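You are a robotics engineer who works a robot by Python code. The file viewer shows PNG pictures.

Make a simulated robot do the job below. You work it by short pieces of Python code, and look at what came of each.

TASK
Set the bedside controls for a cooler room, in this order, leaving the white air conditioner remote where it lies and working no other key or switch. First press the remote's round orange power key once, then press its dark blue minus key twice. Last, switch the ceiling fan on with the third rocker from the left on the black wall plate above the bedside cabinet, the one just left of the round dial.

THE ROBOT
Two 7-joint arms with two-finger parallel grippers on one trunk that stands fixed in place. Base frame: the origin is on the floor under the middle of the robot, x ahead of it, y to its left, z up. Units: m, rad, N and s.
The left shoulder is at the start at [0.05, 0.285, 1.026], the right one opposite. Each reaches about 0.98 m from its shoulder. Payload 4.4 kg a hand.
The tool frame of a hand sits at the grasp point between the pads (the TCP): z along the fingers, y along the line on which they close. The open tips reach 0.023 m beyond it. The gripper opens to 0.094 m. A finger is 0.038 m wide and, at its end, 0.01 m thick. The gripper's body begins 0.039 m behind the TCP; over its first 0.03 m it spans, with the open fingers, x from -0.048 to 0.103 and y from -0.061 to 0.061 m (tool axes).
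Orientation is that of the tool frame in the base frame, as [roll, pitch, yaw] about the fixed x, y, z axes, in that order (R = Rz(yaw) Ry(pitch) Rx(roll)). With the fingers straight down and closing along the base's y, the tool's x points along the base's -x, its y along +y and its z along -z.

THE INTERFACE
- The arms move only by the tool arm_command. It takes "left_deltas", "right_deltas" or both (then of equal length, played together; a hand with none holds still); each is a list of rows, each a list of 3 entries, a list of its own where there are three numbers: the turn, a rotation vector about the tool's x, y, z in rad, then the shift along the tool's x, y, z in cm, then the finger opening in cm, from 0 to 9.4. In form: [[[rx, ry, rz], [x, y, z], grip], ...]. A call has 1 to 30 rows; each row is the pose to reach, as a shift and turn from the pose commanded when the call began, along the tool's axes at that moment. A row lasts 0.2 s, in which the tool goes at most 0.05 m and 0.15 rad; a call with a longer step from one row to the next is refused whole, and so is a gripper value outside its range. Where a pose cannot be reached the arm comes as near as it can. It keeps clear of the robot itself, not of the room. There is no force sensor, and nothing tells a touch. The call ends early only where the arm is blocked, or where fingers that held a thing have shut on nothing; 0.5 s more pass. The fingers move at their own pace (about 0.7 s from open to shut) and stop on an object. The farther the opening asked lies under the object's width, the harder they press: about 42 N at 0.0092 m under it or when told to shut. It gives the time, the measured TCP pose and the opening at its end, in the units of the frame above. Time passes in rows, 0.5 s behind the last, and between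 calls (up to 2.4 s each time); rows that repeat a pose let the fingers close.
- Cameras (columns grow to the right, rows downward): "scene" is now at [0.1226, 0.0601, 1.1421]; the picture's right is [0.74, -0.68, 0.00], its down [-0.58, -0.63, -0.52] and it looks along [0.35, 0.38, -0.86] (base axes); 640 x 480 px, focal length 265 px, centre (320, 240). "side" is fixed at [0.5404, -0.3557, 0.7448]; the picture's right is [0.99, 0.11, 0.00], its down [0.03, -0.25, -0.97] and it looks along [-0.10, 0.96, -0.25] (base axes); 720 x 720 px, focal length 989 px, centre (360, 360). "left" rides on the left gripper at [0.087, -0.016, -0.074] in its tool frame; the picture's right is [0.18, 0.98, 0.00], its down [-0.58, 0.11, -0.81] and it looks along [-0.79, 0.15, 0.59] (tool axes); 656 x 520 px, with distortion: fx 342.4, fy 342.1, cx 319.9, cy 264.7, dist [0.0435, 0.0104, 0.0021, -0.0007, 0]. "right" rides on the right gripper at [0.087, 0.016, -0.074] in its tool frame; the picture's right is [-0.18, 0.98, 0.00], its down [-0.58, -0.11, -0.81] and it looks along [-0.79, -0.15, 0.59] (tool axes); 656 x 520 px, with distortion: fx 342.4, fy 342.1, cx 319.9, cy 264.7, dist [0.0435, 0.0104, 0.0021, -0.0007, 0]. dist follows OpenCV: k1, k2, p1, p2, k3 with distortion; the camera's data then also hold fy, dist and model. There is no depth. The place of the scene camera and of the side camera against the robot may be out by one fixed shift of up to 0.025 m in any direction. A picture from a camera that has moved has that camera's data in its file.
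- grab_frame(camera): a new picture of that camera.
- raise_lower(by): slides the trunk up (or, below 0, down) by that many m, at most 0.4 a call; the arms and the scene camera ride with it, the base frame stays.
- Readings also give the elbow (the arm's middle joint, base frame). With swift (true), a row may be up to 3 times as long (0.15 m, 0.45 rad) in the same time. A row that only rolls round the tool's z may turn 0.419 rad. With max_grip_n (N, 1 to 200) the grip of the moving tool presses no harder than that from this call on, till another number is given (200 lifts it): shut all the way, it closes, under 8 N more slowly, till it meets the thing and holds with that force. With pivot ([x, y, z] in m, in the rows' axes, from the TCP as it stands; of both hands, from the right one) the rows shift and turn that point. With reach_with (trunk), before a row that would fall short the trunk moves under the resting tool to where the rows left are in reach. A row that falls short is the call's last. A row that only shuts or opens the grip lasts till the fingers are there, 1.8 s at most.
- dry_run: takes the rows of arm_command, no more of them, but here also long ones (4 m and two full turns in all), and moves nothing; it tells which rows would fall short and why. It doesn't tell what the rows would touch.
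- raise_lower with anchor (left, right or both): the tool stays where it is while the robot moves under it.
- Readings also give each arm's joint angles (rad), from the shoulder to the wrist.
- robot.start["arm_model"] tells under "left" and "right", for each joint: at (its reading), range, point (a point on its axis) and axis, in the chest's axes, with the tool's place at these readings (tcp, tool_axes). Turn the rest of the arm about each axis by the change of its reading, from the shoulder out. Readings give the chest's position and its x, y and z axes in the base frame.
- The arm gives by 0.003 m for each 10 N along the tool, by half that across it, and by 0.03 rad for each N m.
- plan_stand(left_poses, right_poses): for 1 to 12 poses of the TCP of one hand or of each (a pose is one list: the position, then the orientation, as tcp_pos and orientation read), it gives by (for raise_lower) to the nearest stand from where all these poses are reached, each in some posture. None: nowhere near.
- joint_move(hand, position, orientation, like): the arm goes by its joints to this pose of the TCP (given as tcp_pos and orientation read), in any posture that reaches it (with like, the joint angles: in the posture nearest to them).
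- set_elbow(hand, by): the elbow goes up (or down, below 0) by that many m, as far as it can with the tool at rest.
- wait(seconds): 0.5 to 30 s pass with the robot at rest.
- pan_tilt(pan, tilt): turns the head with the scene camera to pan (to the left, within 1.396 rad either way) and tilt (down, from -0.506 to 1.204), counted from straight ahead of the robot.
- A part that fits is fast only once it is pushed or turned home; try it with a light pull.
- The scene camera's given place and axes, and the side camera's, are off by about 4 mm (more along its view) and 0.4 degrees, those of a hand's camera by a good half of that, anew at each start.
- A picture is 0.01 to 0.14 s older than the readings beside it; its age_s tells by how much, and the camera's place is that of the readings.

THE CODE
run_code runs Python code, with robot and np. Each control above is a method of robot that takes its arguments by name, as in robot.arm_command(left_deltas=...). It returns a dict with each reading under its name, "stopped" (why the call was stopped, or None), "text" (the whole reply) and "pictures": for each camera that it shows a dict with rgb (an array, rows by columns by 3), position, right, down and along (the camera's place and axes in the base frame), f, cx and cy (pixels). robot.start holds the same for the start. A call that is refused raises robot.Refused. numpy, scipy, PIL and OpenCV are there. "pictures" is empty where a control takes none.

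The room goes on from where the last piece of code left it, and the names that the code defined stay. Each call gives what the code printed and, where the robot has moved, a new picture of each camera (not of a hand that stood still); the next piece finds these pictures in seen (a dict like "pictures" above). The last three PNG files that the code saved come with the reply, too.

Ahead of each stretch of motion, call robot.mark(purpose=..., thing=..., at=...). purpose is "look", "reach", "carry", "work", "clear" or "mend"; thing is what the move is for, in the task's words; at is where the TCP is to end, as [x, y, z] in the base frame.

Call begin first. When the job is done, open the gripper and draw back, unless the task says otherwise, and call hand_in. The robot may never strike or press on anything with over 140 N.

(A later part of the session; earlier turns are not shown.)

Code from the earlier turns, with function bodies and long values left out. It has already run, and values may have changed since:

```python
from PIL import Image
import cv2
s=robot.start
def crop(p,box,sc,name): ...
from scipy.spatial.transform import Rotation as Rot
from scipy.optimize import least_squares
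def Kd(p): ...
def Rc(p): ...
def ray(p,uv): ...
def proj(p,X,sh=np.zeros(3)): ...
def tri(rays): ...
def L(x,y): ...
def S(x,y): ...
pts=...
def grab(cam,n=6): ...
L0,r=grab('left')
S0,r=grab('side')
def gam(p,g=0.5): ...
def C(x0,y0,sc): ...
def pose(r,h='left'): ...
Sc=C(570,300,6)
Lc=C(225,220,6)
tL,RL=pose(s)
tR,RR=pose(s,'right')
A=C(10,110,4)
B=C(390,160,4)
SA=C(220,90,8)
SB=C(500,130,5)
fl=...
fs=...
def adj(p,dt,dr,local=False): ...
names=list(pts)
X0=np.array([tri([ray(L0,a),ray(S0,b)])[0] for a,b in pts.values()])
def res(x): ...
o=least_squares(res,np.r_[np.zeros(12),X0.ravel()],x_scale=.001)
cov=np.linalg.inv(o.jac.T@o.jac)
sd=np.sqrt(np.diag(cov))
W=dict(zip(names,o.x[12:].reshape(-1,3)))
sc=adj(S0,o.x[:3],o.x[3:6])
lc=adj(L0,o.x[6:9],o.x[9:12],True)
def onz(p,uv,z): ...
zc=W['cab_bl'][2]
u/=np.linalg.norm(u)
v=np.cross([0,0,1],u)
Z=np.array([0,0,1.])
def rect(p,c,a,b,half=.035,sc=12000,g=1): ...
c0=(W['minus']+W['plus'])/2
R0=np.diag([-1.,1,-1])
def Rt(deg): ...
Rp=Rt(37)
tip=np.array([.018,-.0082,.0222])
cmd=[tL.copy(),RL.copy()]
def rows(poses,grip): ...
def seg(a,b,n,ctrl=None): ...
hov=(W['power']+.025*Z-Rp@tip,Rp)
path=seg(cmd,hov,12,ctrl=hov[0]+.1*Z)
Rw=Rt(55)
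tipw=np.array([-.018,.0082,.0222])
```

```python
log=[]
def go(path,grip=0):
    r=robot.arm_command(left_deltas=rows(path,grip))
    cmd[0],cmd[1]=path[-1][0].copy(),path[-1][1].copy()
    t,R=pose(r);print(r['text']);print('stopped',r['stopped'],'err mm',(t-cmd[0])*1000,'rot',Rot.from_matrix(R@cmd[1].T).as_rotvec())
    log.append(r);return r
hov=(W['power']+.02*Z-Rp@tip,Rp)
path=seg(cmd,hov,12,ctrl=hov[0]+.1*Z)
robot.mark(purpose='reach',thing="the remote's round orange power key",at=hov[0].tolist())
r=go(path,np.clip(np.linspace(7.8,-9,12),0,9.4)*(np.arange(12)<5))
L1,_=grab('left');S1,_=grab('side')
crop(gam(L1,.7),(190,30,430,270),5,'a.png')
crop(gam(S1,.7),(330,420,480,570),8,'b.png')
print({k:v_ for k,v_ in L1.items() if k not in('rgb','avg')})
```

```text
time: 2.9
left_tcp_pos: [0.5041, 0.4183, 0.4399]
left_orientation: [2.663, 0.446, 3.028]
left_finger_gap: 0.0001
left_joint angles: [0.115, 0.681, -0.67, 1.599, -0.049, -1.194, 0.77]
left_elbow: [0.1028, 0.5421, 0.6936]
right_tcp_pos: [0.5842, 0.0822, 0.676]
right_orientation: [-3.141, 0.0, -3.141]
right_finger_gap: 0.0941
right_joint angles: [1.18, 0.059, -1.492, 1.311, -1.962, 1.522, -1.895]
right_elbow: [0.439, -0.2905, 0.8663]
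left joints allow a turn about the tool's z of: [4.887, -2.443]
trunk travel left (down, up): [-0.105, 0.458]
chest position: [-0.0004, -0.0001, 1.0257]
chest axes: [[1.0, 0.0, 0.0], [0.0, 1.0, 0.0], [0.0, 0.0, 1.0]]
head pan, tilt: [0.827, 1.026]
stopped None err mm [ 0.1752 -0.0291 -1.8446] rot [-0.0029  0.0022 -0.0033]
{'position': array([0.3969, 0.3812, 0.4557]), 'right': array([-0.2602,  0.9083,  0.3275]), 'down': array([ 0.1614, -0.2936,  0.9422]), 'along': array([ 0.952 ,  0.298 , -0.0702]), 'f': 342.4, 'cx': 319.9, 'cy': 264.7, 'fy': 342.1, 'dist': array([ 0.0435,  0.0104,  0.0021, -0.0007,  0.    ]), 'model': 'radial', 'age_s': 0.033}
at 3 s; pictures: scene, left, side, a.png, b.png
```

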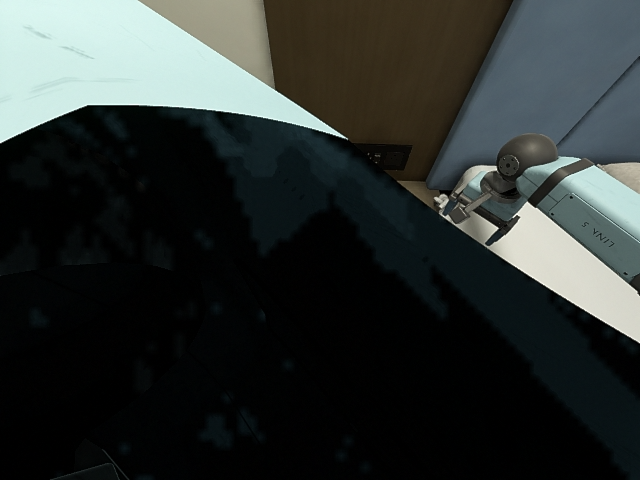

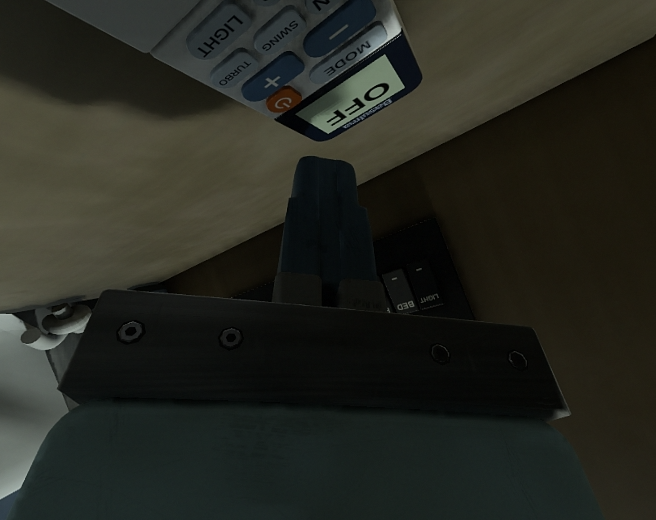

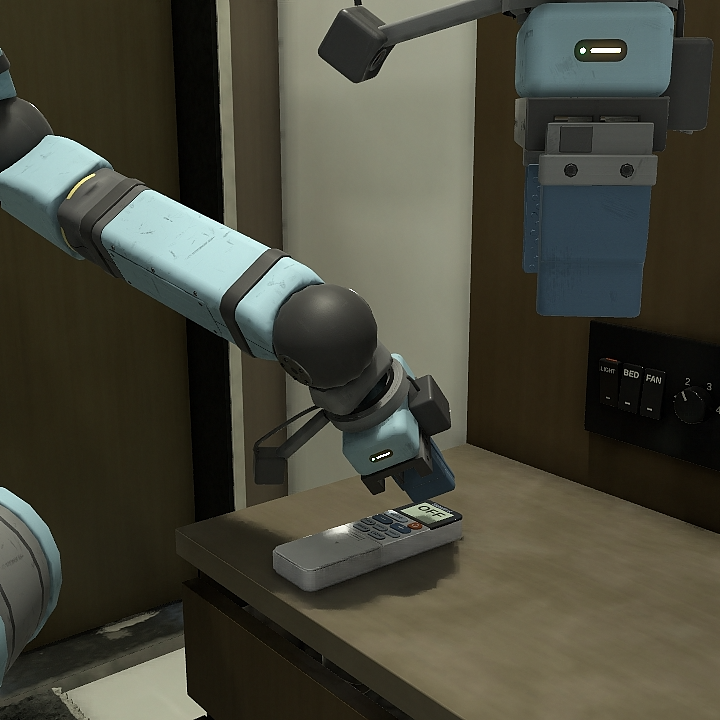

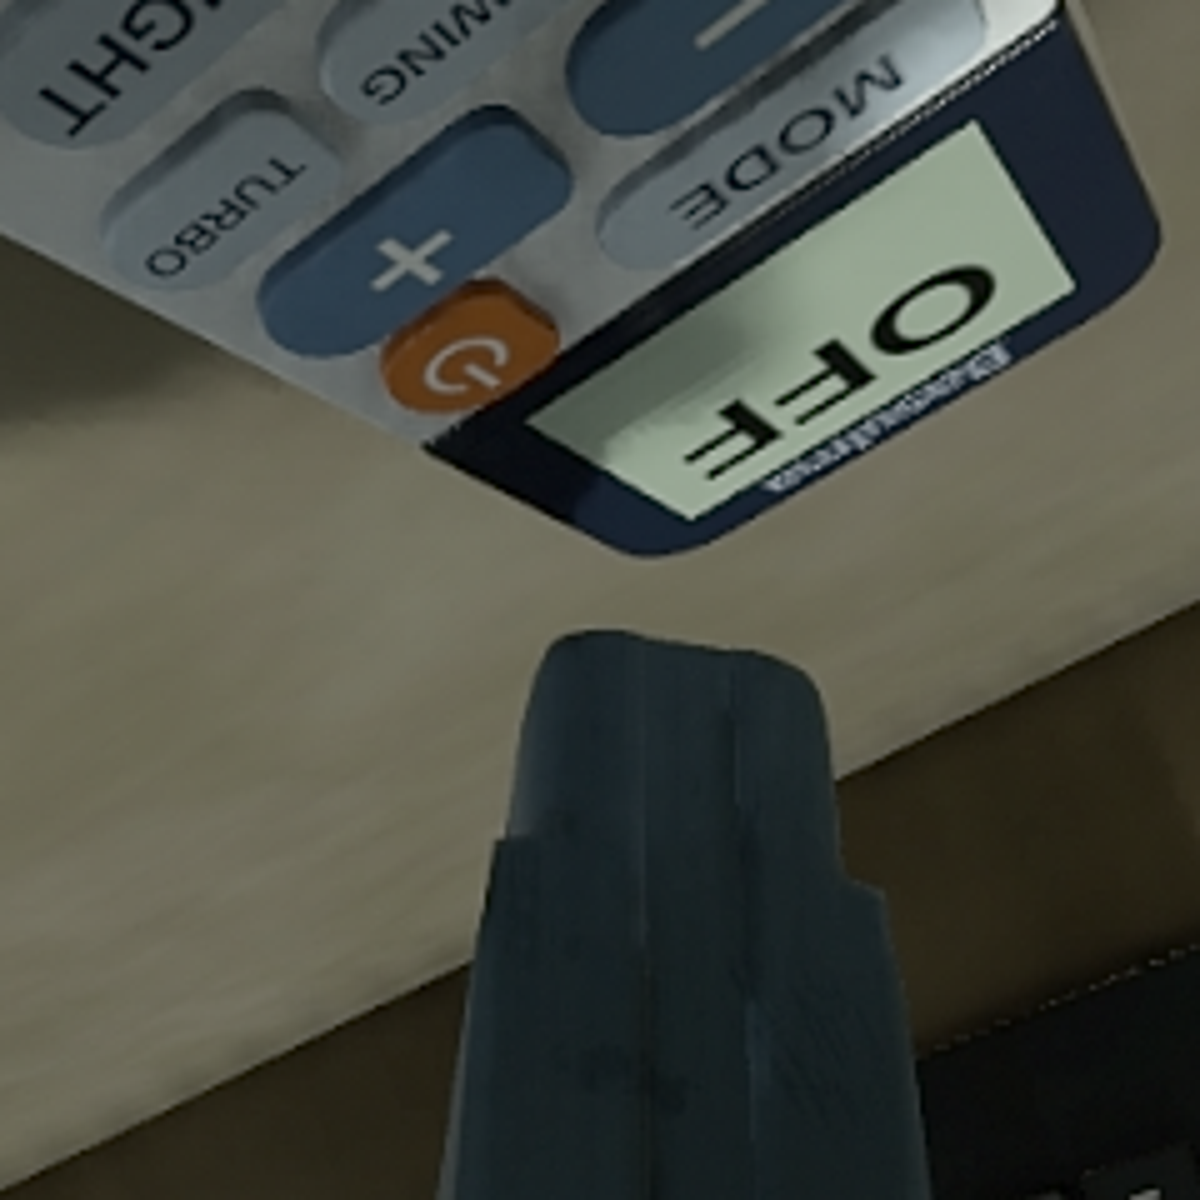

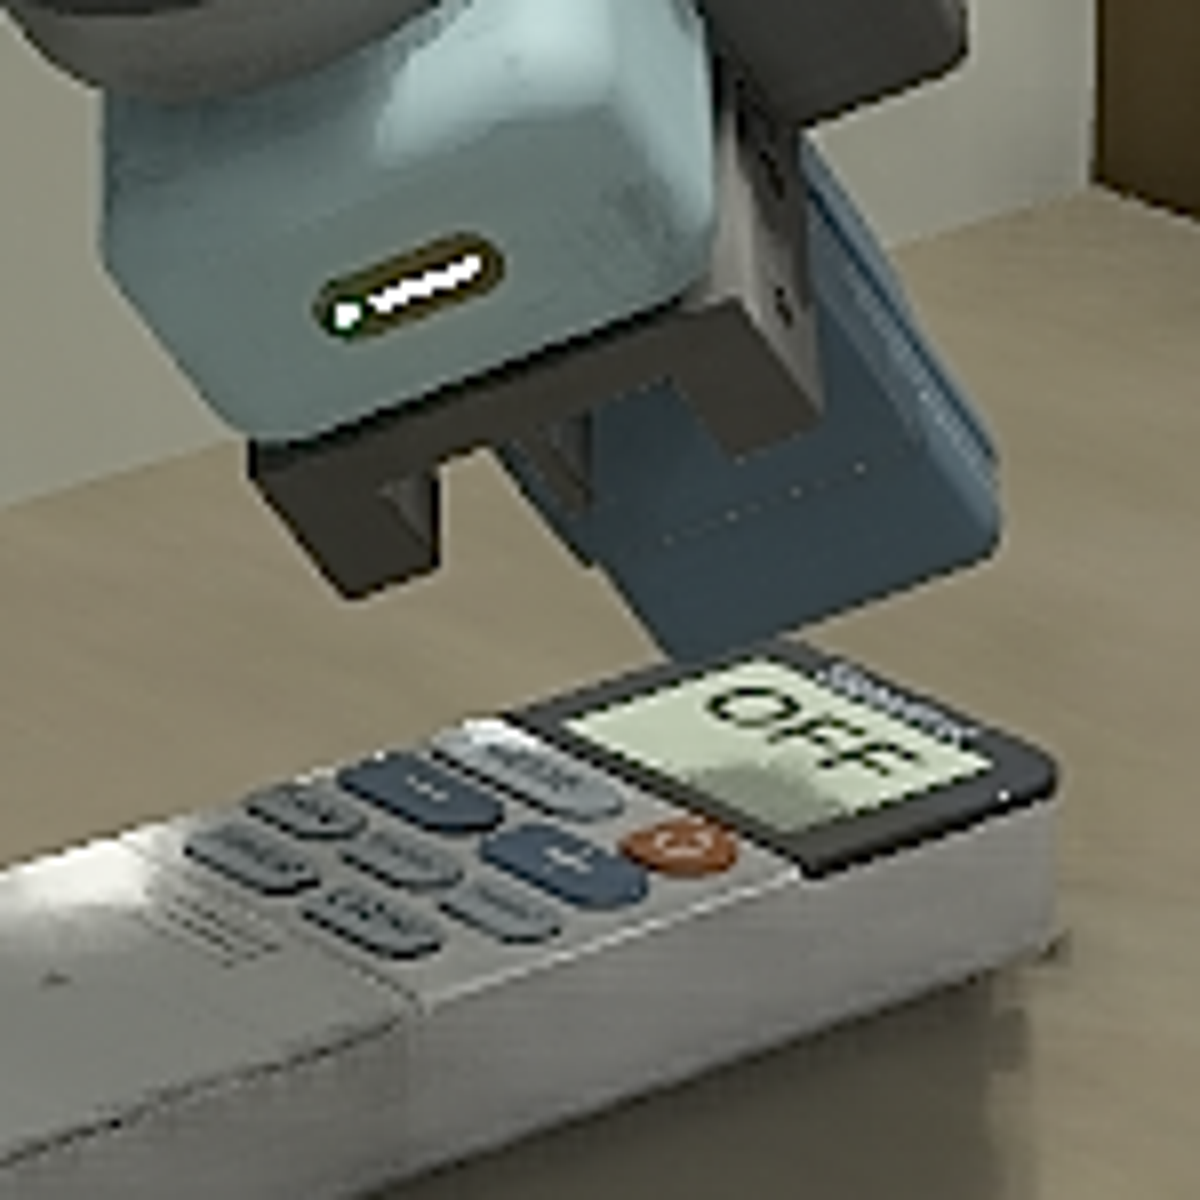

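```python
t1,R1=pose(r)
A1=C(190,30,5);B1=C(330,420,8)
def cen(p,uv,w=6,h=6,fr=.5):
    x,y=int(round(uv[0])),int(round(uv[1]));a=p['avg'][y-h:y+h+1,x-w:x+w+1,0]
    m=np.median(a);ww=np.clip(a-(m+fr*(a.max()-m)),0,None);yy,xx=np.mgrid[y-h:y+h+1,x-w:x+w+1]
    return ((ww*xx).sum()/ww.sum(),(ww*yy).sum()/ww.sum())
o1={'power':A1(467,365),'plus':A1(411,260),'minus':cen(L1,(338,33),10,7),'lcd1':A1(524,419),'lcd2':A1(975,119),'lcd3':A1(1077,288),'lcd4':A1(691,521),'bed_d':cen(L1,(394,278),5,4),'light_d':cen(L1,(419,269),5,4)}
print(o1)
views=[(L0,{n:pts[n][0] for n in names}),(L1,o1)]
fs1=fs+[(t1+R1@[.019,-.008,.023],B1(678,677)),(t1+R1@[-.019,-.008,.023],B1(1008,549))]
def cams(x):
    sc=adj(S0,x[:3],x[3:6]);k=12+3*len(names)
    return sc,[adj(adj(p,x[6:9],x[9:12],True),x[k+6*i:k+6*i+3],x[k+6*i+3:k+6*i+6]) for i,(p,_) in enumerate(views)]
def res(x):
    sc,lcs=cams(x);k=12+3*len(names);X=x[12:k].reshape(-1,3);D=dict(zip(names,X))
    r=[x[:3]/.015,x[3:6]/.005,x[6:9]/.002,x[9:12]/.003,x[k:]/np.tile([.0003]*3+[.001]*3,len(views))]
    for c,(p,ob) in zip(lcs,views): r.append((proj(c,[D[n] for n in ob])-list(ob.values())).ravel()/.4)
    r.append((proj(sc,X)-[pts[n][1] for n in names]).ravel()/.4)
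    r.append((proj(adj(L0,x[6:9],x[9:12],True),[tL+RL@a for a,b in fl])-[b for a,b in fl]).ravel()/2)
    r.append((proj(sc,[a for a,b in fs1])-[b for a,b in fs1]).ravel()/1.2)
    r.append((X[4:8,2]-X[4:8,2].mean())/.0003)
    return np.concatenate(r)
def fit():
    global o,W,sc,lcs
    o=least_squares(res,np.r_[np.zeros(12),np.array([W[n] for n in names]).ravel(),np.zeros(6*len(views))],x_scale=.001)
    sd=np.sqrt(np.diag(np.linalg.inv(o.jac.T@o.jac)));k=12+3*len(names)
    W=dict(zip(names,o.x[12:k].reshape(-1,3)));sc,lcs=cams(o.x)
    print(o.cost,o.x[:12],o.x[k:])
    for i,n in enumerate(names):print(n,W[n],sd[12+3*i:15+3*i])
fit()
print(res(o.x)[-28:])
c=adj(L1,o.x[6:9],o.x[9:12],True)
for uv in[(510,835),(530,700),(545,652),(565,636),(600,630),(690,645),(760,652),(800,667),(822,700),(842,870)]:
    a,d=ray(c,A1(*uv));a=R1.T@(a-t1);d=R1.T@d;print(uv,a+d*(.018-a[0])/d[0])
T=t1+R1@tip;print('tip',T,T-W['power'])
from PIL import ImageDraw
def over(p,c,box,k,Xs,name,g=.6):
    im=Image.fromarray(gam(p,g)).crop(box);im=im.resize((im.width*k,im.height*k),Image.BICUBIC);d=ImageDraw.Draw(im)
    for q in proj(c,Xs):
        x,y=(q+.5-box[:2])*k;d.ellipse([x-3,y-3,x+3,y+3],fill=(255,0,255))
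    im.save(name)
Xs=[T-Z*h for h in np.linspace(0,T[2]-W['power'][2],5)]
over(L1,lcs[1],(240,70,370,200),7,Xs,'a.png');over(S1,sc,(385,470,465,545),12,Xs,'b.png')
```

```text
{'power': (282.9, 102.5), 'plus': (271.7, 81.5), 'minus': (np.float64(338.1447763684913), np.float64(31.756258344459276)), 'lcd1': (294.3, 113.3), 'lcd2': (384.5, 53.3), 'lcd3': (404.9, 87.1), 'lcd4': (327.7, 133.7), 'bed_d': (np.float64(393.7475477542591), np.float64(278.37222509034586)), 'light_d': (np.float64(418.6001753616834), np.float64(268.84918895221386))}
20.691787549374734 [-0.003   0.0049 -0.0135  0.0003 -0.0006  0.0039  0.0004 -0.     -0.0031
 -0.0037 -0.0019 -0.0014] [ 0.0002 -0.0003  0.     -0.0003 -0.0012 -0.0004 -0.0004  0.0002 -0.
  0.0001  0.0011  0.0002]
power [0.4994 0.4203 0.3922] [0.0006 0.0005 0.0005]
minus [0.4715 0.4315 0.3921] [0.0005 0.0006 0.0005]
plus [0.4877 0.4147 0.3922] [0.0006 0.0005 0.0005]
tri [0.438  0.3826 0.391 ] [0.0005 0.0006 0.0006]
lcd1 [0.5103 0.4272 0.3905] [0.0006 0.0005 0.0005]
lcd2 [0.4846 0.4535 0.3905] [0.0005 0.0006 0.0005]
lcd3 [0.5057 0.4739 0.3906] [0.0006 0.0006 0.0005]
lcd4 [0.5313 0.4475 0.3907] [0.0006 0.0006 0.0005]
fan_d [0.7032 0.5204 0.4689] [0.0008 0.001  0.0007]
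bed_d [0.6862 0.5367 0.4692] [0.0008 0.0008 0.0006]
light_d [0.6716 0.5561 0.4682] [0.0008 0.0008 0.0006]
red [0.6728 0.5573 0.5046] [0.0008 0.0009 0.0007]
two [0.7302 0.5017 0.5006] [0.0008 0.001  0.0007]
fan_t [0.7055 0.523  0.4963] [0.0008 0.0009 0.0007]
pl_ll [0.6547 0.5799 0.4292] [0.0008 0.001  0.0008]
pl_ul [0.6545 0.5802 0.5365] [0.0008 0.0009 0.0007]
cab_bl [0.5416 0.6998 0.3701] [0.0009 0.0012 0.0009]
[ 1.1641 -0.0738  0.661   0.4692 -1.1368  0.1016 -1.0537  0.2736 -0.1302
 -0.1807 -0.7584 -0.2887 -1.4336 -0.2644  0.7319 -0.6499 -1.1814  0.4586
  1.2755  0.8165 -0.8036 -0.3999 -0.8857  0.3164 -0.2862 -0.1087  0.0035
  0.3914]
(510, 835) [ 0.018  -0.0124 -0.0007]
(530, 700) [ 0.018  -0.0117  0.0117]
(545, 652) [ 0.018  -0.011   0.0167]
(565, 636) [ 0.018  -0.0097  0.0186]
(600, 630) [ 0.018  -0.0075  0.0199]
(690, 645) [ 0.018  -0.0014  0.0198]
(760, 652) [0.018  0.0034 0.0203]
(800, 667) [0.018  0.0062 0.0193]
(822, 700) [0.018  0.0075 0.0162]
(842, 870) [0.018  0.0079 0.0003]
tip [0.4984 0.4219 0.411 ] [-0.001   0.0016  0.0188]
at 3 s; pictures: a.png, b.png
```

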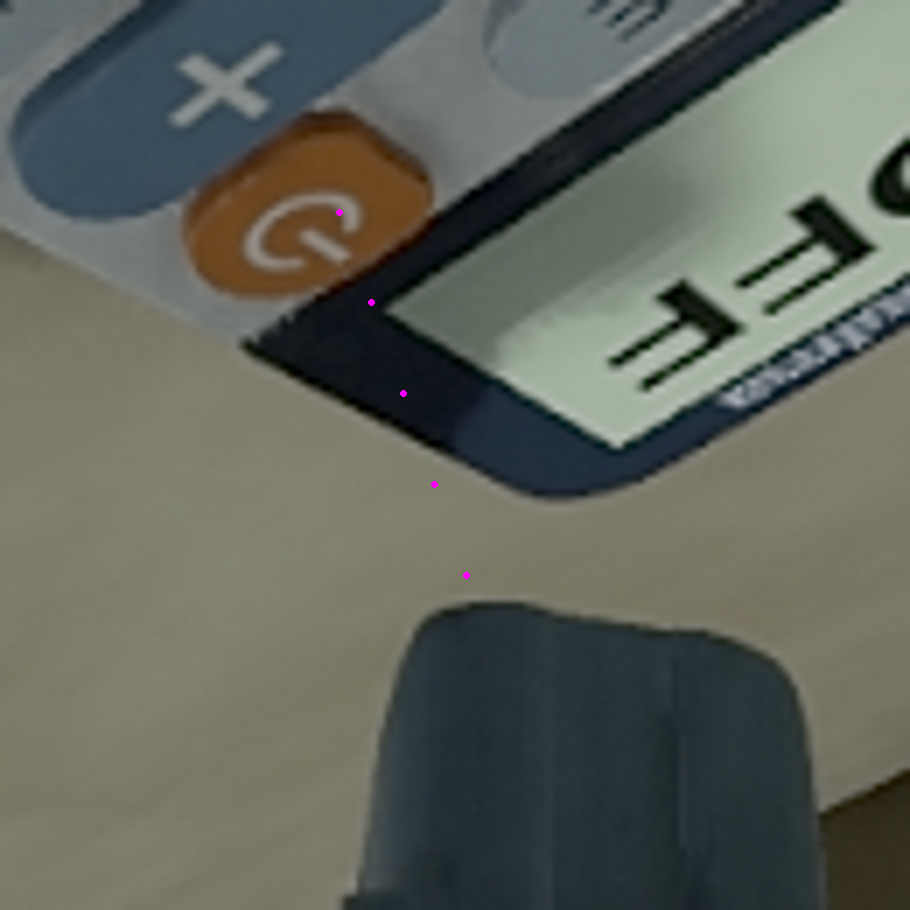

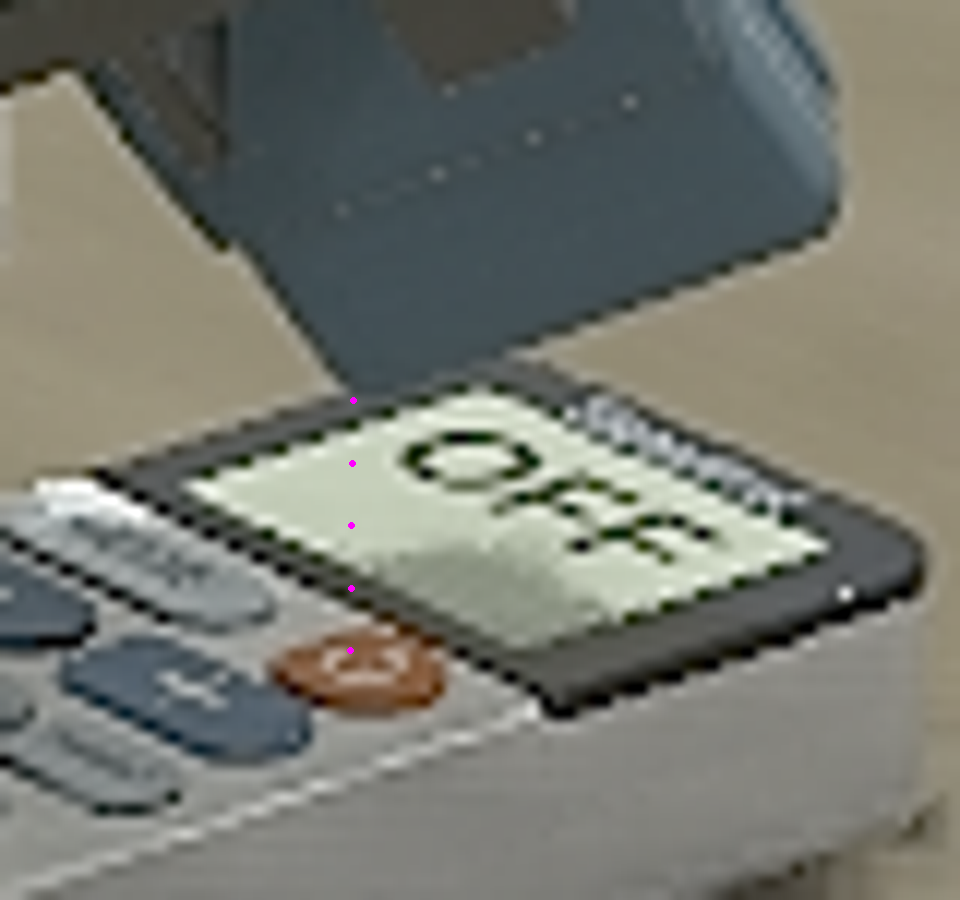

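```python
a=C(240,70,7)(446,609);b=C(385,470,12)(368,398)
Tm,e=tri([ray(lcs[1],a),ray(sc,b)]);print(Tm,e,Tm-W['power'],R1.T@(Tm-t1))
im=S1['avg'][485:515,400:435];bl=np.clip((im[...,2]-im[...,0])*6+60,0,255).astype(np.uint8)
Image.fromarray(bl).resize((1050,900),Image.BICUBIC).save('a.png')
Image.fromarray(np.hstack([rect(L1,lcs[1],W['power'],-v,-u,.02,20000,.6),rect(L1,lcs[1],W['minus'],-v,-u,.02,20000,.6)])).save('b.png')
```

```text
[0.4995 0.4207 0.4118] [np.float64(0.00011906201748951836), np.float64(0.0001190620174893308)] [0.0001 0.0005 0.0196] [ 0.0165 -0.009   0.0215]
Traceback (most recent call last):
  File "code8", line 6, in <module>
    Image.fromarray(np.hstack([rect(L1,lcs[1],W['power'],-v,-u,.02,20000,.6),rect(L1,lcs[1],W['minus'],-v,-u,.02,20000,.6)])).save('b.png')
                               ~~~~^^^^^^^^^^^^^^^^^^^^^^^^^^^^^^^^^^^^^^^^^
TypeError: rect() takes from 4 to 7 positional arguments but 8 were given
at 3 s; pictures: a.png
```

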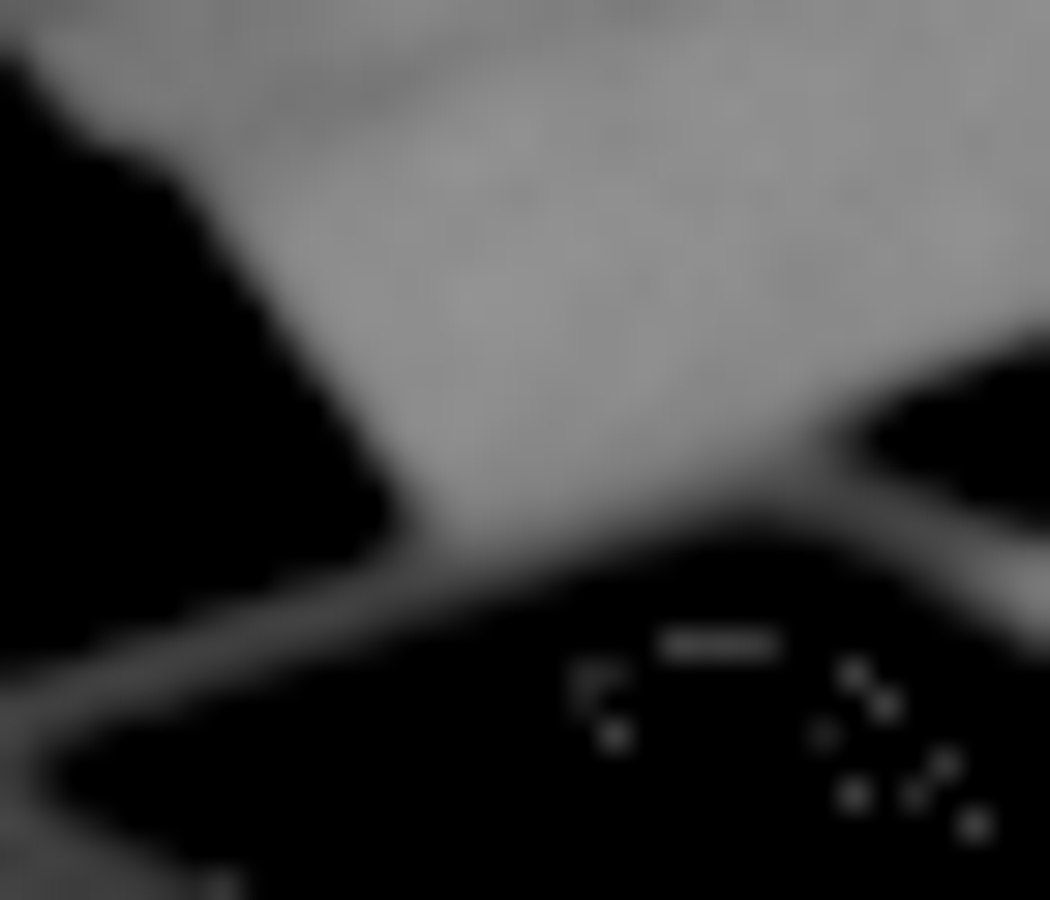

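```python
tipv=R1.T@(Tm-t1)
off=Tm-cmd[0]   # commanded TCP -> seen corner
def at(k,h,dx=(.0005,0,0)): return (W[k]+np.array(dx)+h*Z-off,Rp)
path=[at('power',h) for h in(.014,.007,.002,-.001,-.003,-.003,.003,.011,.015)]
robot.mark(purpose='work',thing="the remote's round orange power key",at=at('power',-.003)[0].tolist())
r=go(path)
L2,_=grab('left');S2,_=grab('side')
Image.fromarray(gam(L2,.7)).crop((190,0,450,220)).resize((1040,880),Image.BICUBIC).rotate(180).save('a.png')
crop(gam(S2,.7),(330,420,480,570),7,'b.png')
```

```text
time: 5.2
left_tcp_pos: [0.503, 0.4163, 0.4371]
left_orientation: [2.663, 0.446, 3.028]
left_finger_gap: 0.0001
left_joint angles: [0.12, 0.681, -0.682, 1.593, -0.051, -1.19, 0.78]
left_elbow: [0.1033, 0.5405, 0.6936]
right_tcp_pos: [0.5842, 0.0822, 0.6762]
right_orientation: [-3.141, 0.0, -3.141]
right_finger_gap: 0.0941
right_joint angles: [1.18, 0.059, -1.492, 1.312, -1.962, 1.522, -1.894]
right_elbow: [0.439, -0.2905, 0.8663]
left joints allow a turn about the tool's z of: [4.887, -2.443]
trunk travel left (down, up): [-0.105, 0.458]
chest position: [-0.0005, -0.0001, 1.0256]
chest axes: [[1.0, 0.0, 0.0001], [0.0, 1.0, 0.0], [-0.0001, 0.0, 1.0]]
head pan, tilt: [0.827, 1.026]
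stopped None err mm [-1.33   -1.5731 -0.0243] rot [-0.0029  0.0022 -0.0033]
at 5 s; pictures: scene, left, side, a.png, b.png
```

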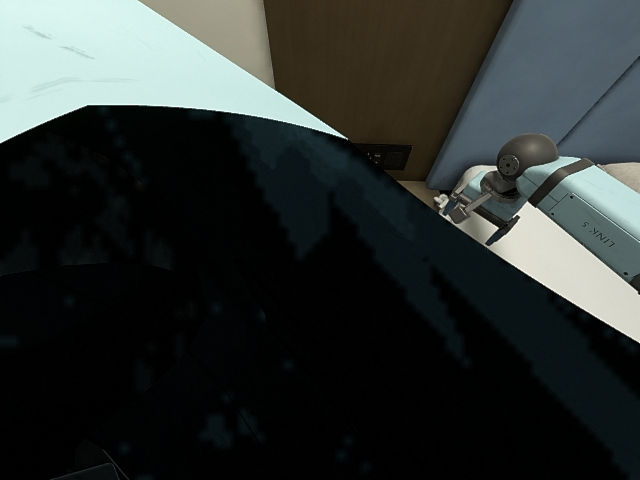

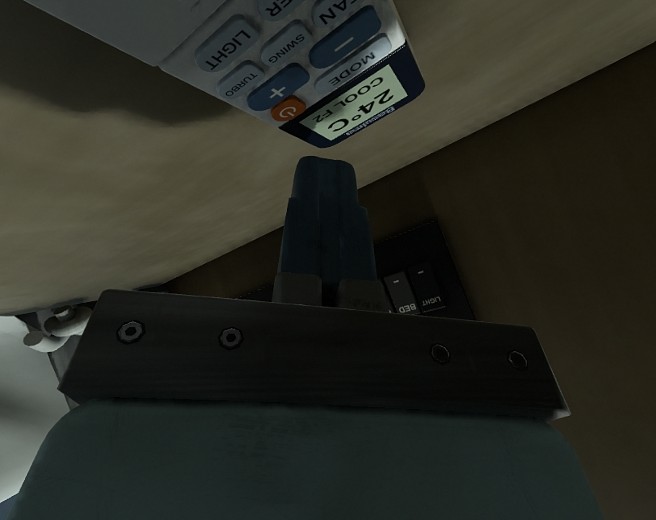

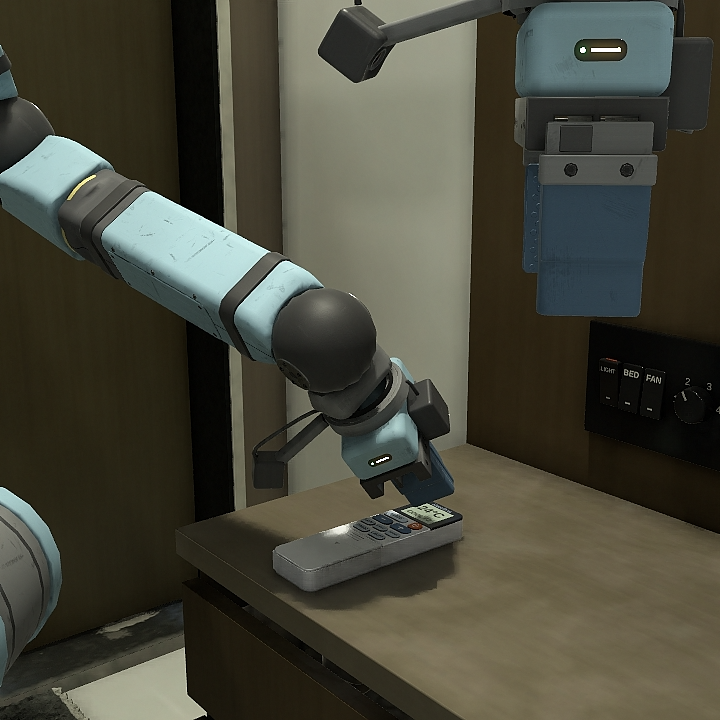

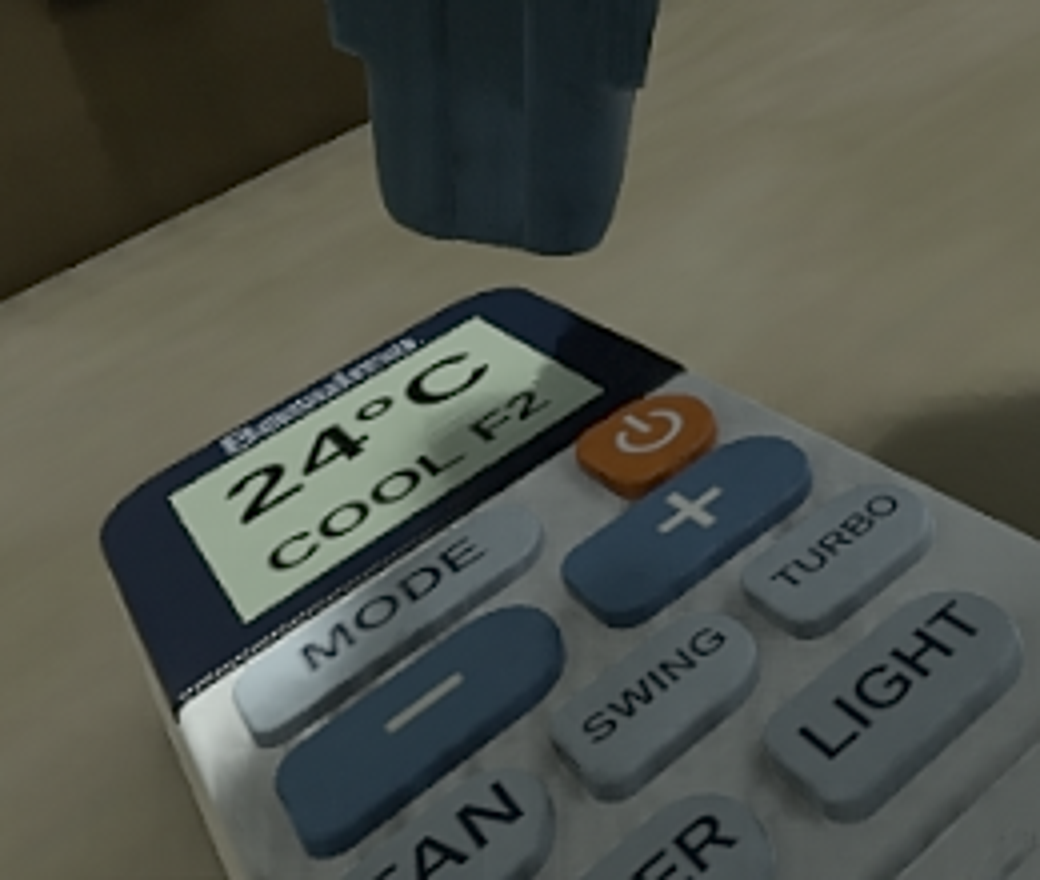

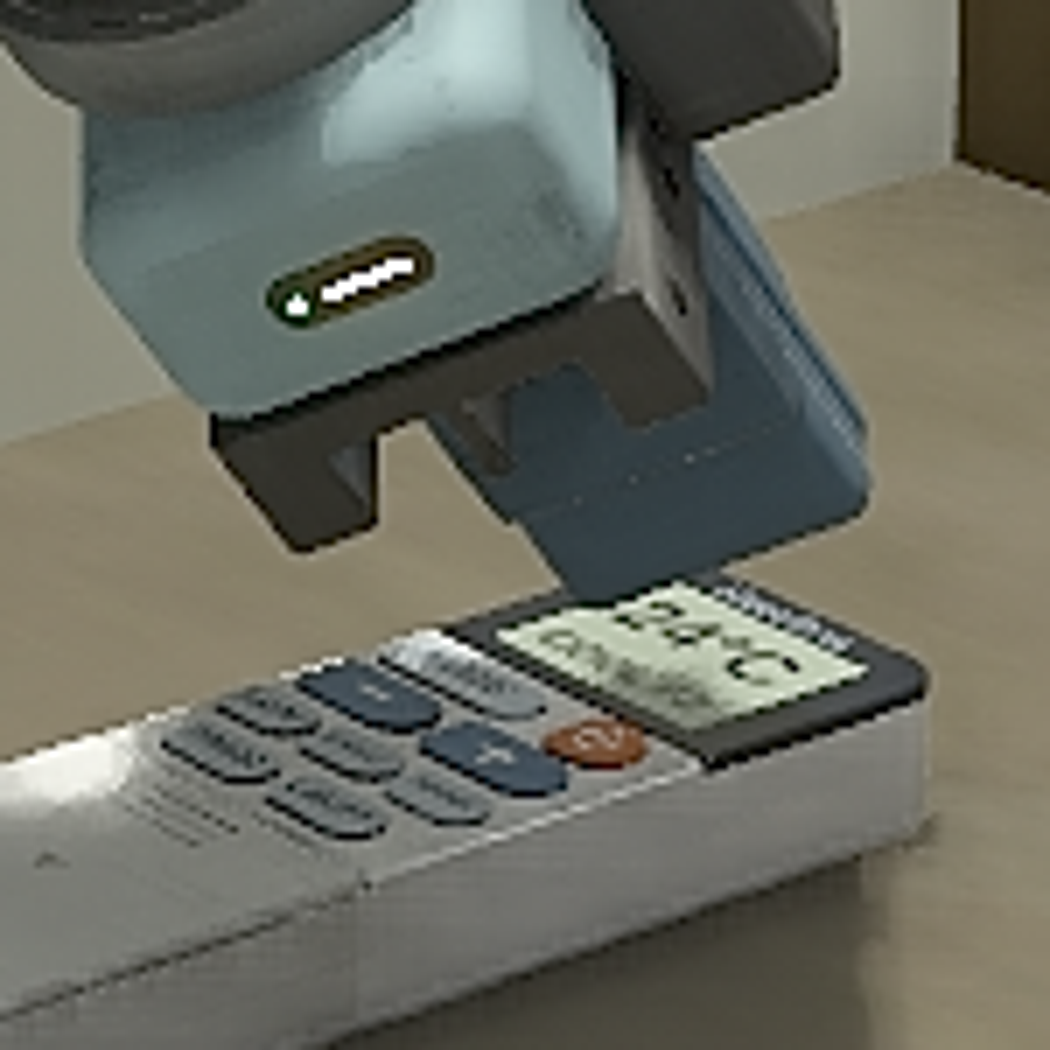

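```python
c2=adj(L2,o.x[6:9],o.x[9:12],True)
A2=lambda x,y:C(190,0,4)(1040-x,880-y)
ob={'power':A2(648,431),'plus':A2(691,509),'minus':A2(424,703),'lcd1':A2(604,388),'lcd2':A2(246,623),'lcd3':A2(169,494),'lcd4':A2(478,316)}
print(proj(c2,[W[k] for k in ob])-list(ob.values()))
print(proj(adj(L1,o.x[6:9],o.x[9:12],True),[W[k] for k in ob])-[o1[k] for k in ob])
a=cmd[0].copy();b=at('minus',.007)[0]
path=seg((a,Rp),(b,Rp),6,ctrl=b+.016*Z)
robot.mark(purpose='reach',thing="the remote's dark blue minus key",at=b.tolist())
r=go(path)
L3,_=grab('left');S3,_=grab('side');t3,R3=pose(r)
T=t3+R3@tipv;print(T-W['minus'])
Xs=[T-Z*h for h in np.linspace(0,T[2]-W['minus'][2],3)]
c3=adj(adj(L3,o.x[6:9],o.x[9:12],True),o.x[-6:-3],o.x[-3:])
over(L3,c3,(240,90,370,200),7,Xs+[W['minus'],W['plus']],'a.png');over(S3,sc,(345,475,425,550),12,Xs,'b.png')
```

```text
[[ 0.1025 -0.4317]
 [ 0.0329 -0.6993]
 [ 0.2607 -0.7419]
 [ 0.006  -1.2344]
 [ 1.3094 -1.1664]
 [ 1.5771 -1.5432]
 [ 1.0197 -0.4244]]
[[ 1.2645 -1.0785]
 [ 1.1271 -1.2359]
 [ 1.5839 -1.6685]
 [ 1.1703 -0.9044]
 [ 1.7268 -1.2277]
 [ 1.5245 -0.9571]
 [ 0.9295 -0.8931]]
time: 6.7
left_tcp_pos: [0.4772, 0.4279, 0.4297]
left_orientation: [2.663, 0.446, 3.028]
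left_finger_gap: 0.0001
left_joint angles: [0.058, 0.716, -0.67, 1.628, -0.066, -1.168, 0.812]
left_elbow: [0.087, 0.5499, 0.7035]
right_tcp_pos: [0.5842, 0.0822, 0.676]
right_orientation: [-3.141, 0.0, -3.141]
right_finger_gap: 0.0941
right_joint angles: [1.18, 0.059, -1.492, 1.312, -1.962, 1.522, -1.894]
right_elbow: [0.439, -0.2905, 0.8663]
left joints allow a turn about the tool's z of: [4.887, -2.443]
trunk travel left (down, up): [-0.105, 0.458]
chest position: [-0.0004, -0.0001, 1.0256]
chest axes: [[1.0, 0.0, 0.0], [0.0, 1.0, 0.0], [0.0, 0.0, 1.0]]
head pan, tilt: [0.827, 1.026]
stopped None err mm [ 0.7351 -1.1652  0.5926] rot [-0.0029  0.0022 -0.0033]
[ 0.0011 -0.0011  0.0094]
at 7 s; pictures: scene, left, side, a.png, b.png
```

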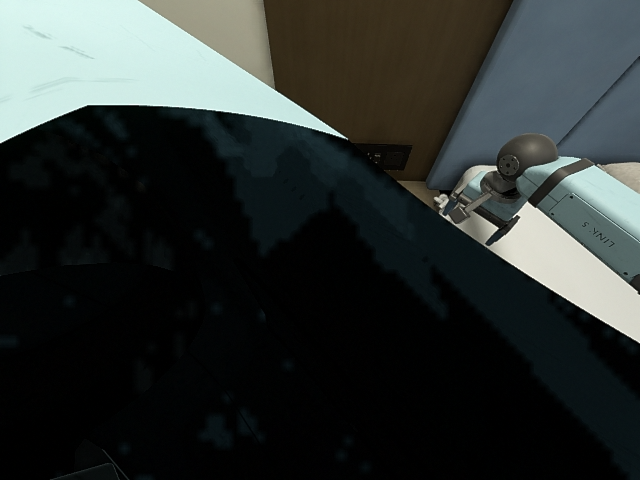

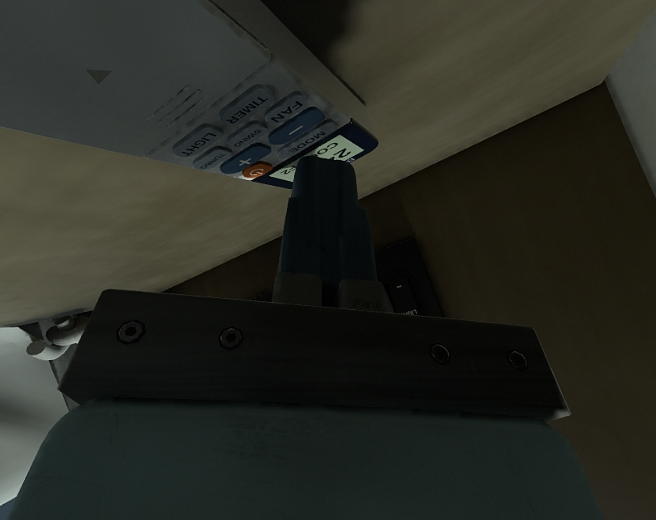

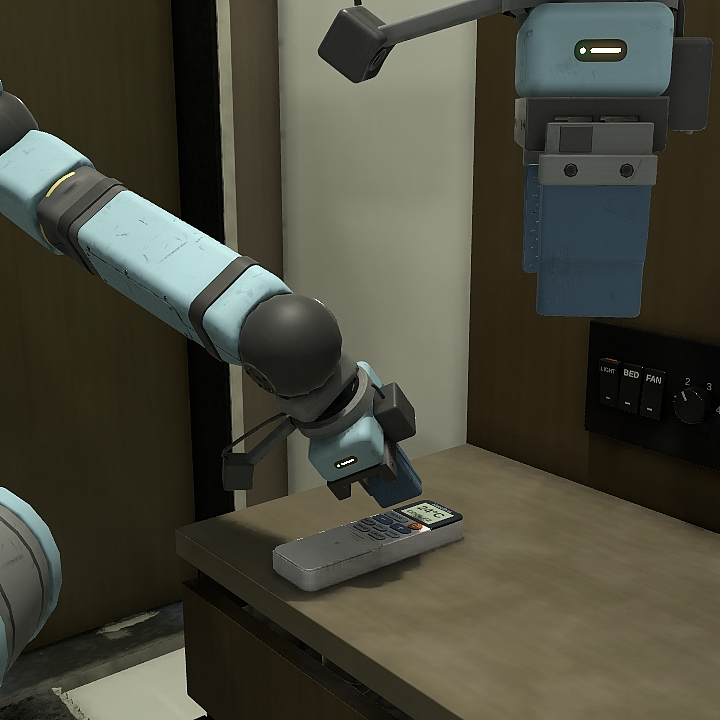

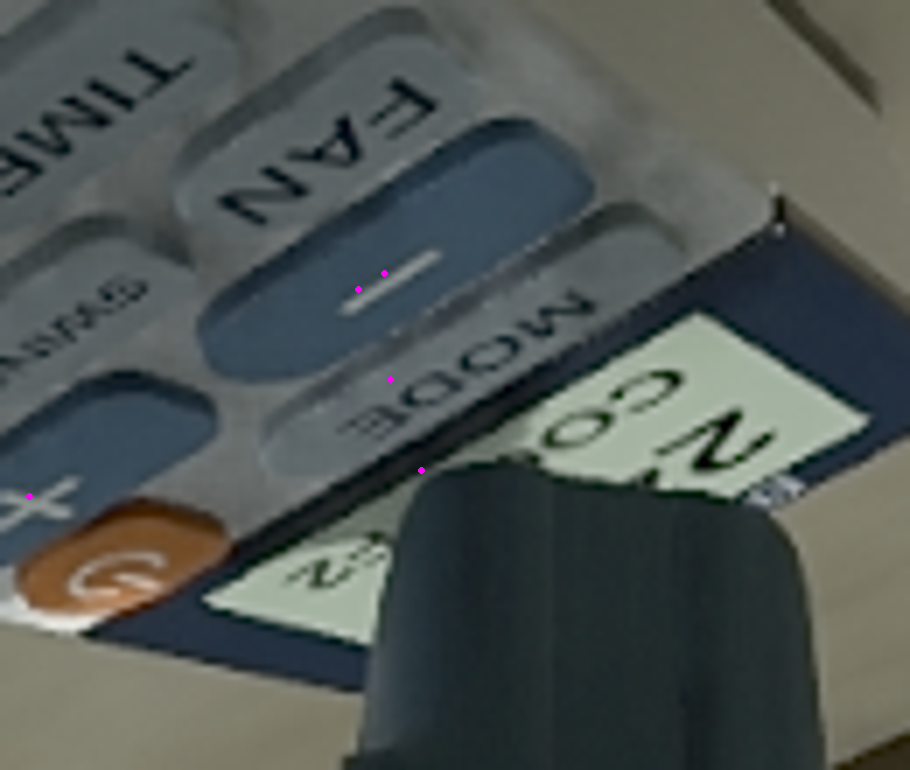

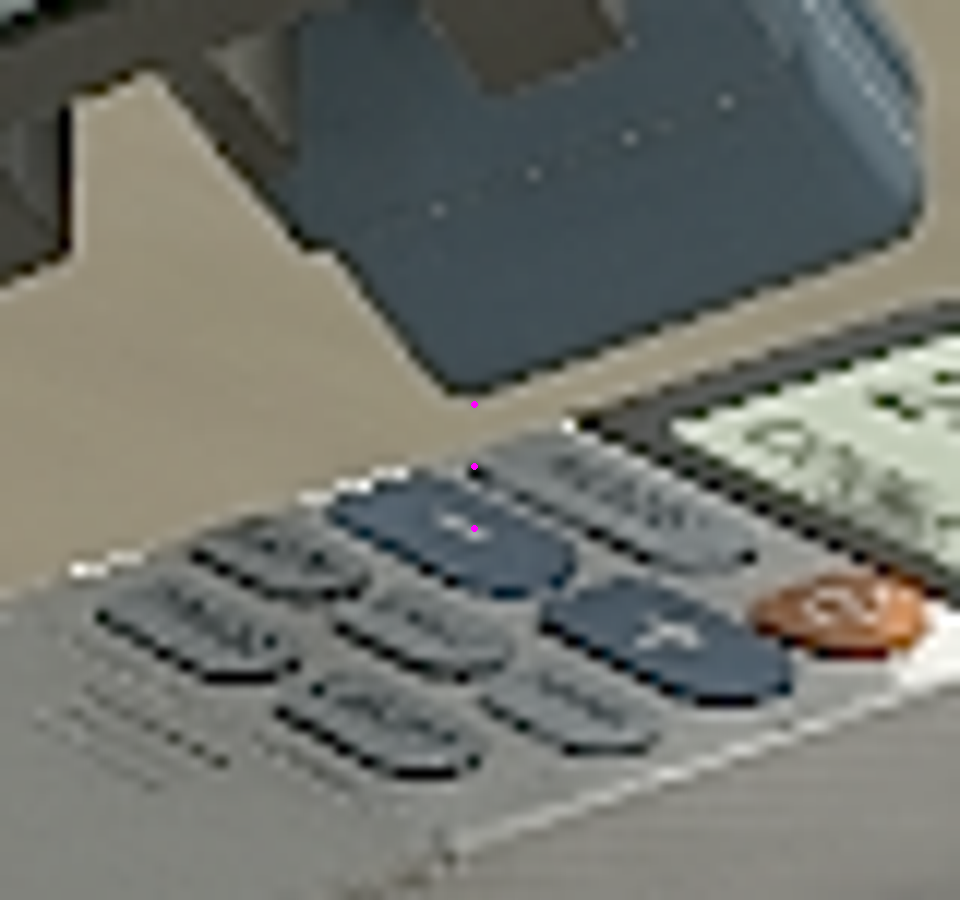

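```python
dm=(-.0002,.0002,0)
pm=[at('minus',h,dm) for h in(.003,-.001,-.0045,-.0045,.001,.006,.008)]
robot.mark(purpose='work',thing="the remote's dark blue minus key",at=pm[2][0].tolist())
r=go(pm)
def show():
    global Ln,Sn
    Ln,_=grab('left');Sn,_=grab('side')
    Image.fromarray(gam(Ln,.7)).crop((190,50,420,220)).resize((920,680),Image.BICUBIC).rotate(180).save('a.png')
    crop(gam(Sn,.8),(340,470,480,560),8,'b.png')
show()
```

```text
time: 8.4
left_tcp_pos: [0.4757, 0.4288, 0.4303]
left_orientation: [2.663, 0.446, 3.028]
left_finger_gap: 0.0001
left_joint angles: [0.052, 0.716, -0.665, 1.632, -0.068, -1.168, 0.81]
left_elbow: [0.0831, 0.5503, 0.7009]
right_tcp_pos: [0.5842, 0.0822, 0.6761]
right_orientation: [-3.141, 0.0, -3.141]
right_finger_gap: 0.0941
right_joint angles: [1.18, 0.059, -1.492, 1.311, -1.962, 1.522, -1.894]
right_elbow: [0.439, -0.2905, 0.8663]
left joints allow a turn about the tool's z of: [4.887, -2.443]
trunk travel left (down, up): [-0.105, 0.458]
chest position: [-0.0004, -0.0001, 1.0256]
chest axes: [[1.0, 0.0, 0.0], [0.0, 1.0, 0.0], [0.0, 0.0, 1.0]]
head pan, tilt: [0.827, 1.026]
stopped None err mm [-0.0649 -0.4652  0.1926] rot [-0.0029  0.0022 -0.0033]
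at 8 s; pictures: scene, side, a.png, b.png
```

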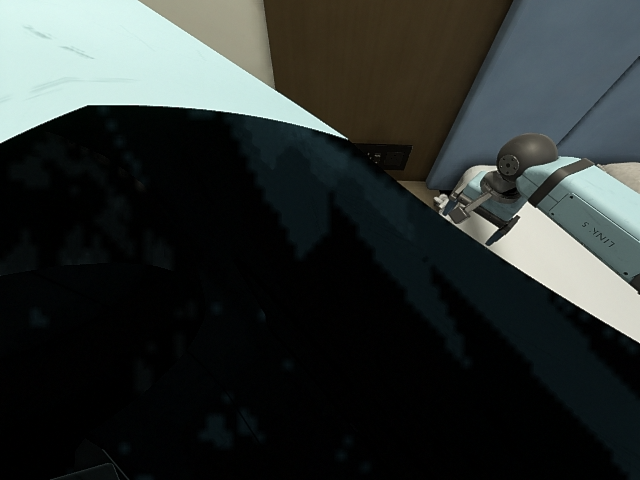

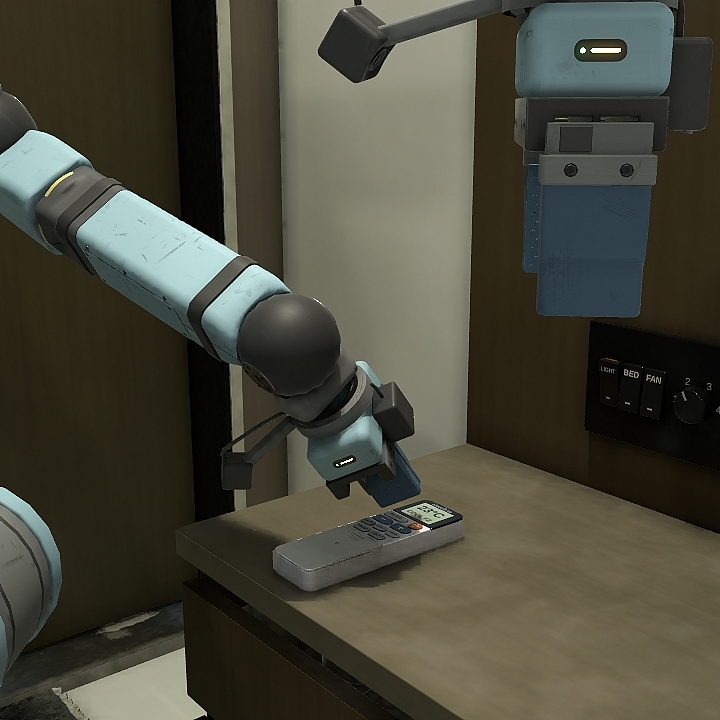

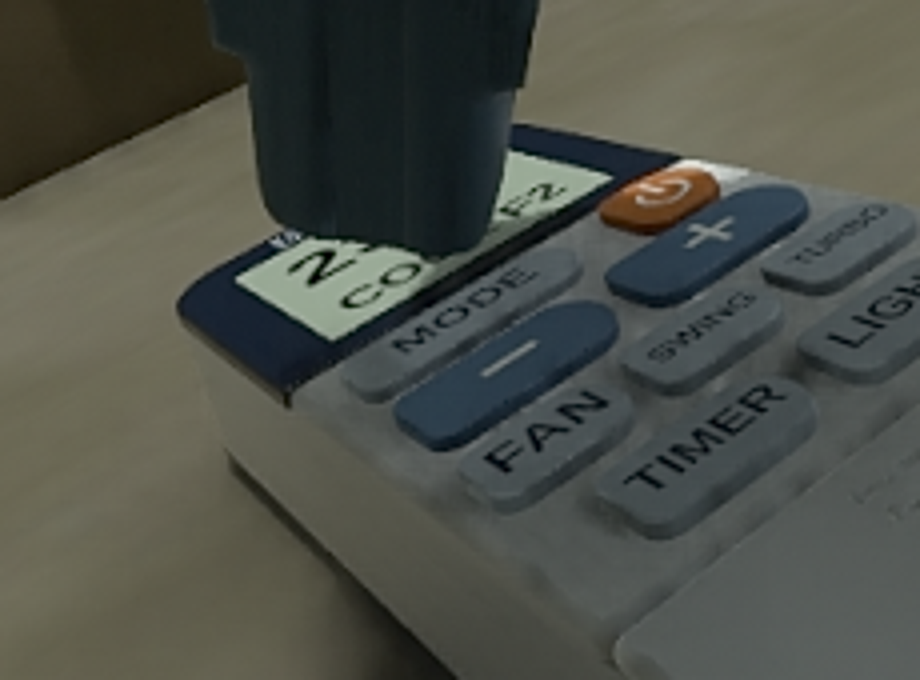

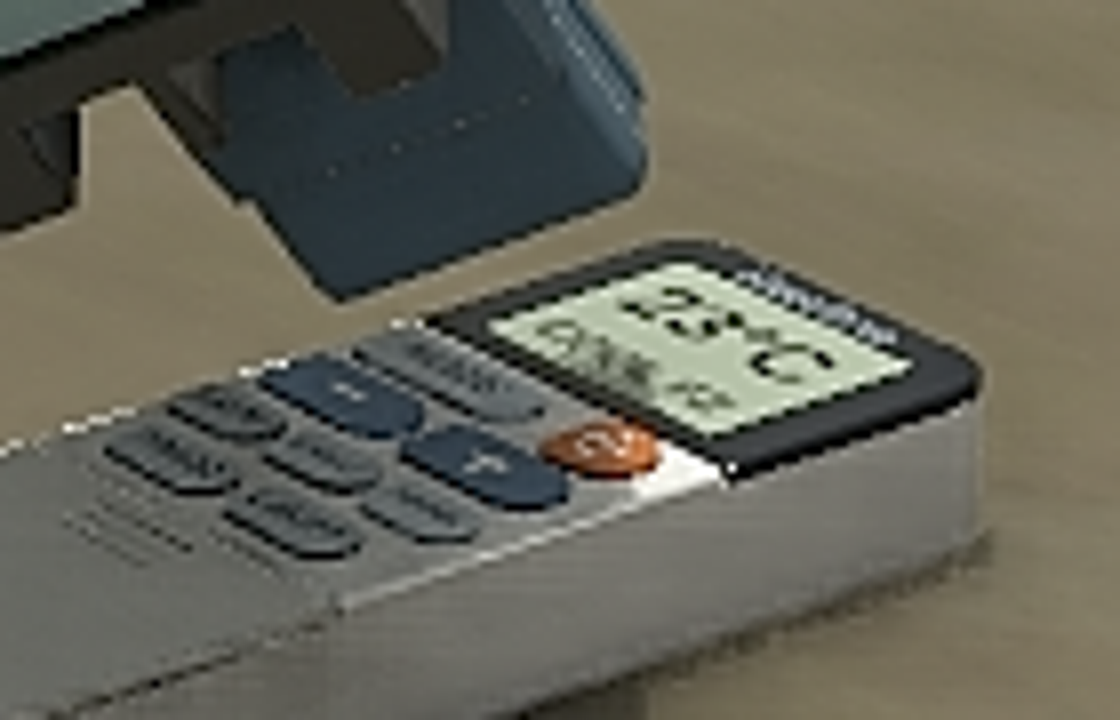

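```python
dm=(.0002,.0003,0)
pm=[at('minus',h,dm) for h in(.003,-.001,-.0045,-.0045,.001,.010,.018)]
robot.mark(purpose='work',thing="the remote's dark blue minus key",at=pm[2][0].tolist())
r=go(pm)
show()
```

```text
time: 10.1
left_tcp_pos: [0.4756, 0.4281, 0.4398]
left_orientation: [2.663, 0.446, 3.028]
left_finger_gap: 0.0001
left_joint angles: [0.049, 0.726, -0.654, 1.66, -0.058, -1.187, 0.799]
left_elbow: [0.0824, 0.5523, 0.7062]
right_tcp_pos: [0.5842, 0.0822, 0.676]
right_orientation: [-3.141, 0.0, -3.141]
right_finger_gap: 0.0941
right_joint angles: [1.18, 0.059, -1.492, 1.311, -1.962, 1.522, -1.895]
right_elbow: [0.439, -0.2905, 0.8663]
left joints allow a turn about the tool's z of: [4.887, -2.443]
trunk travel left (down, up): [-0.105, 0.458]
chest position: [-0.0004, -0.0001, 1.0255]
chest axes: [[1.0, 0.0, 0.0], [0.0, 1.0, 0.0], [0.0, 0.0, 1.0]]
head pan, tilt: [0.827, 1.026]
stopped None err mm [-0.5649 -1.2652 -0.3074] rot [-0.0029  0.0022 -0.0033]
at 10 s; pictures: scene, left, side, a.png, b.png
```

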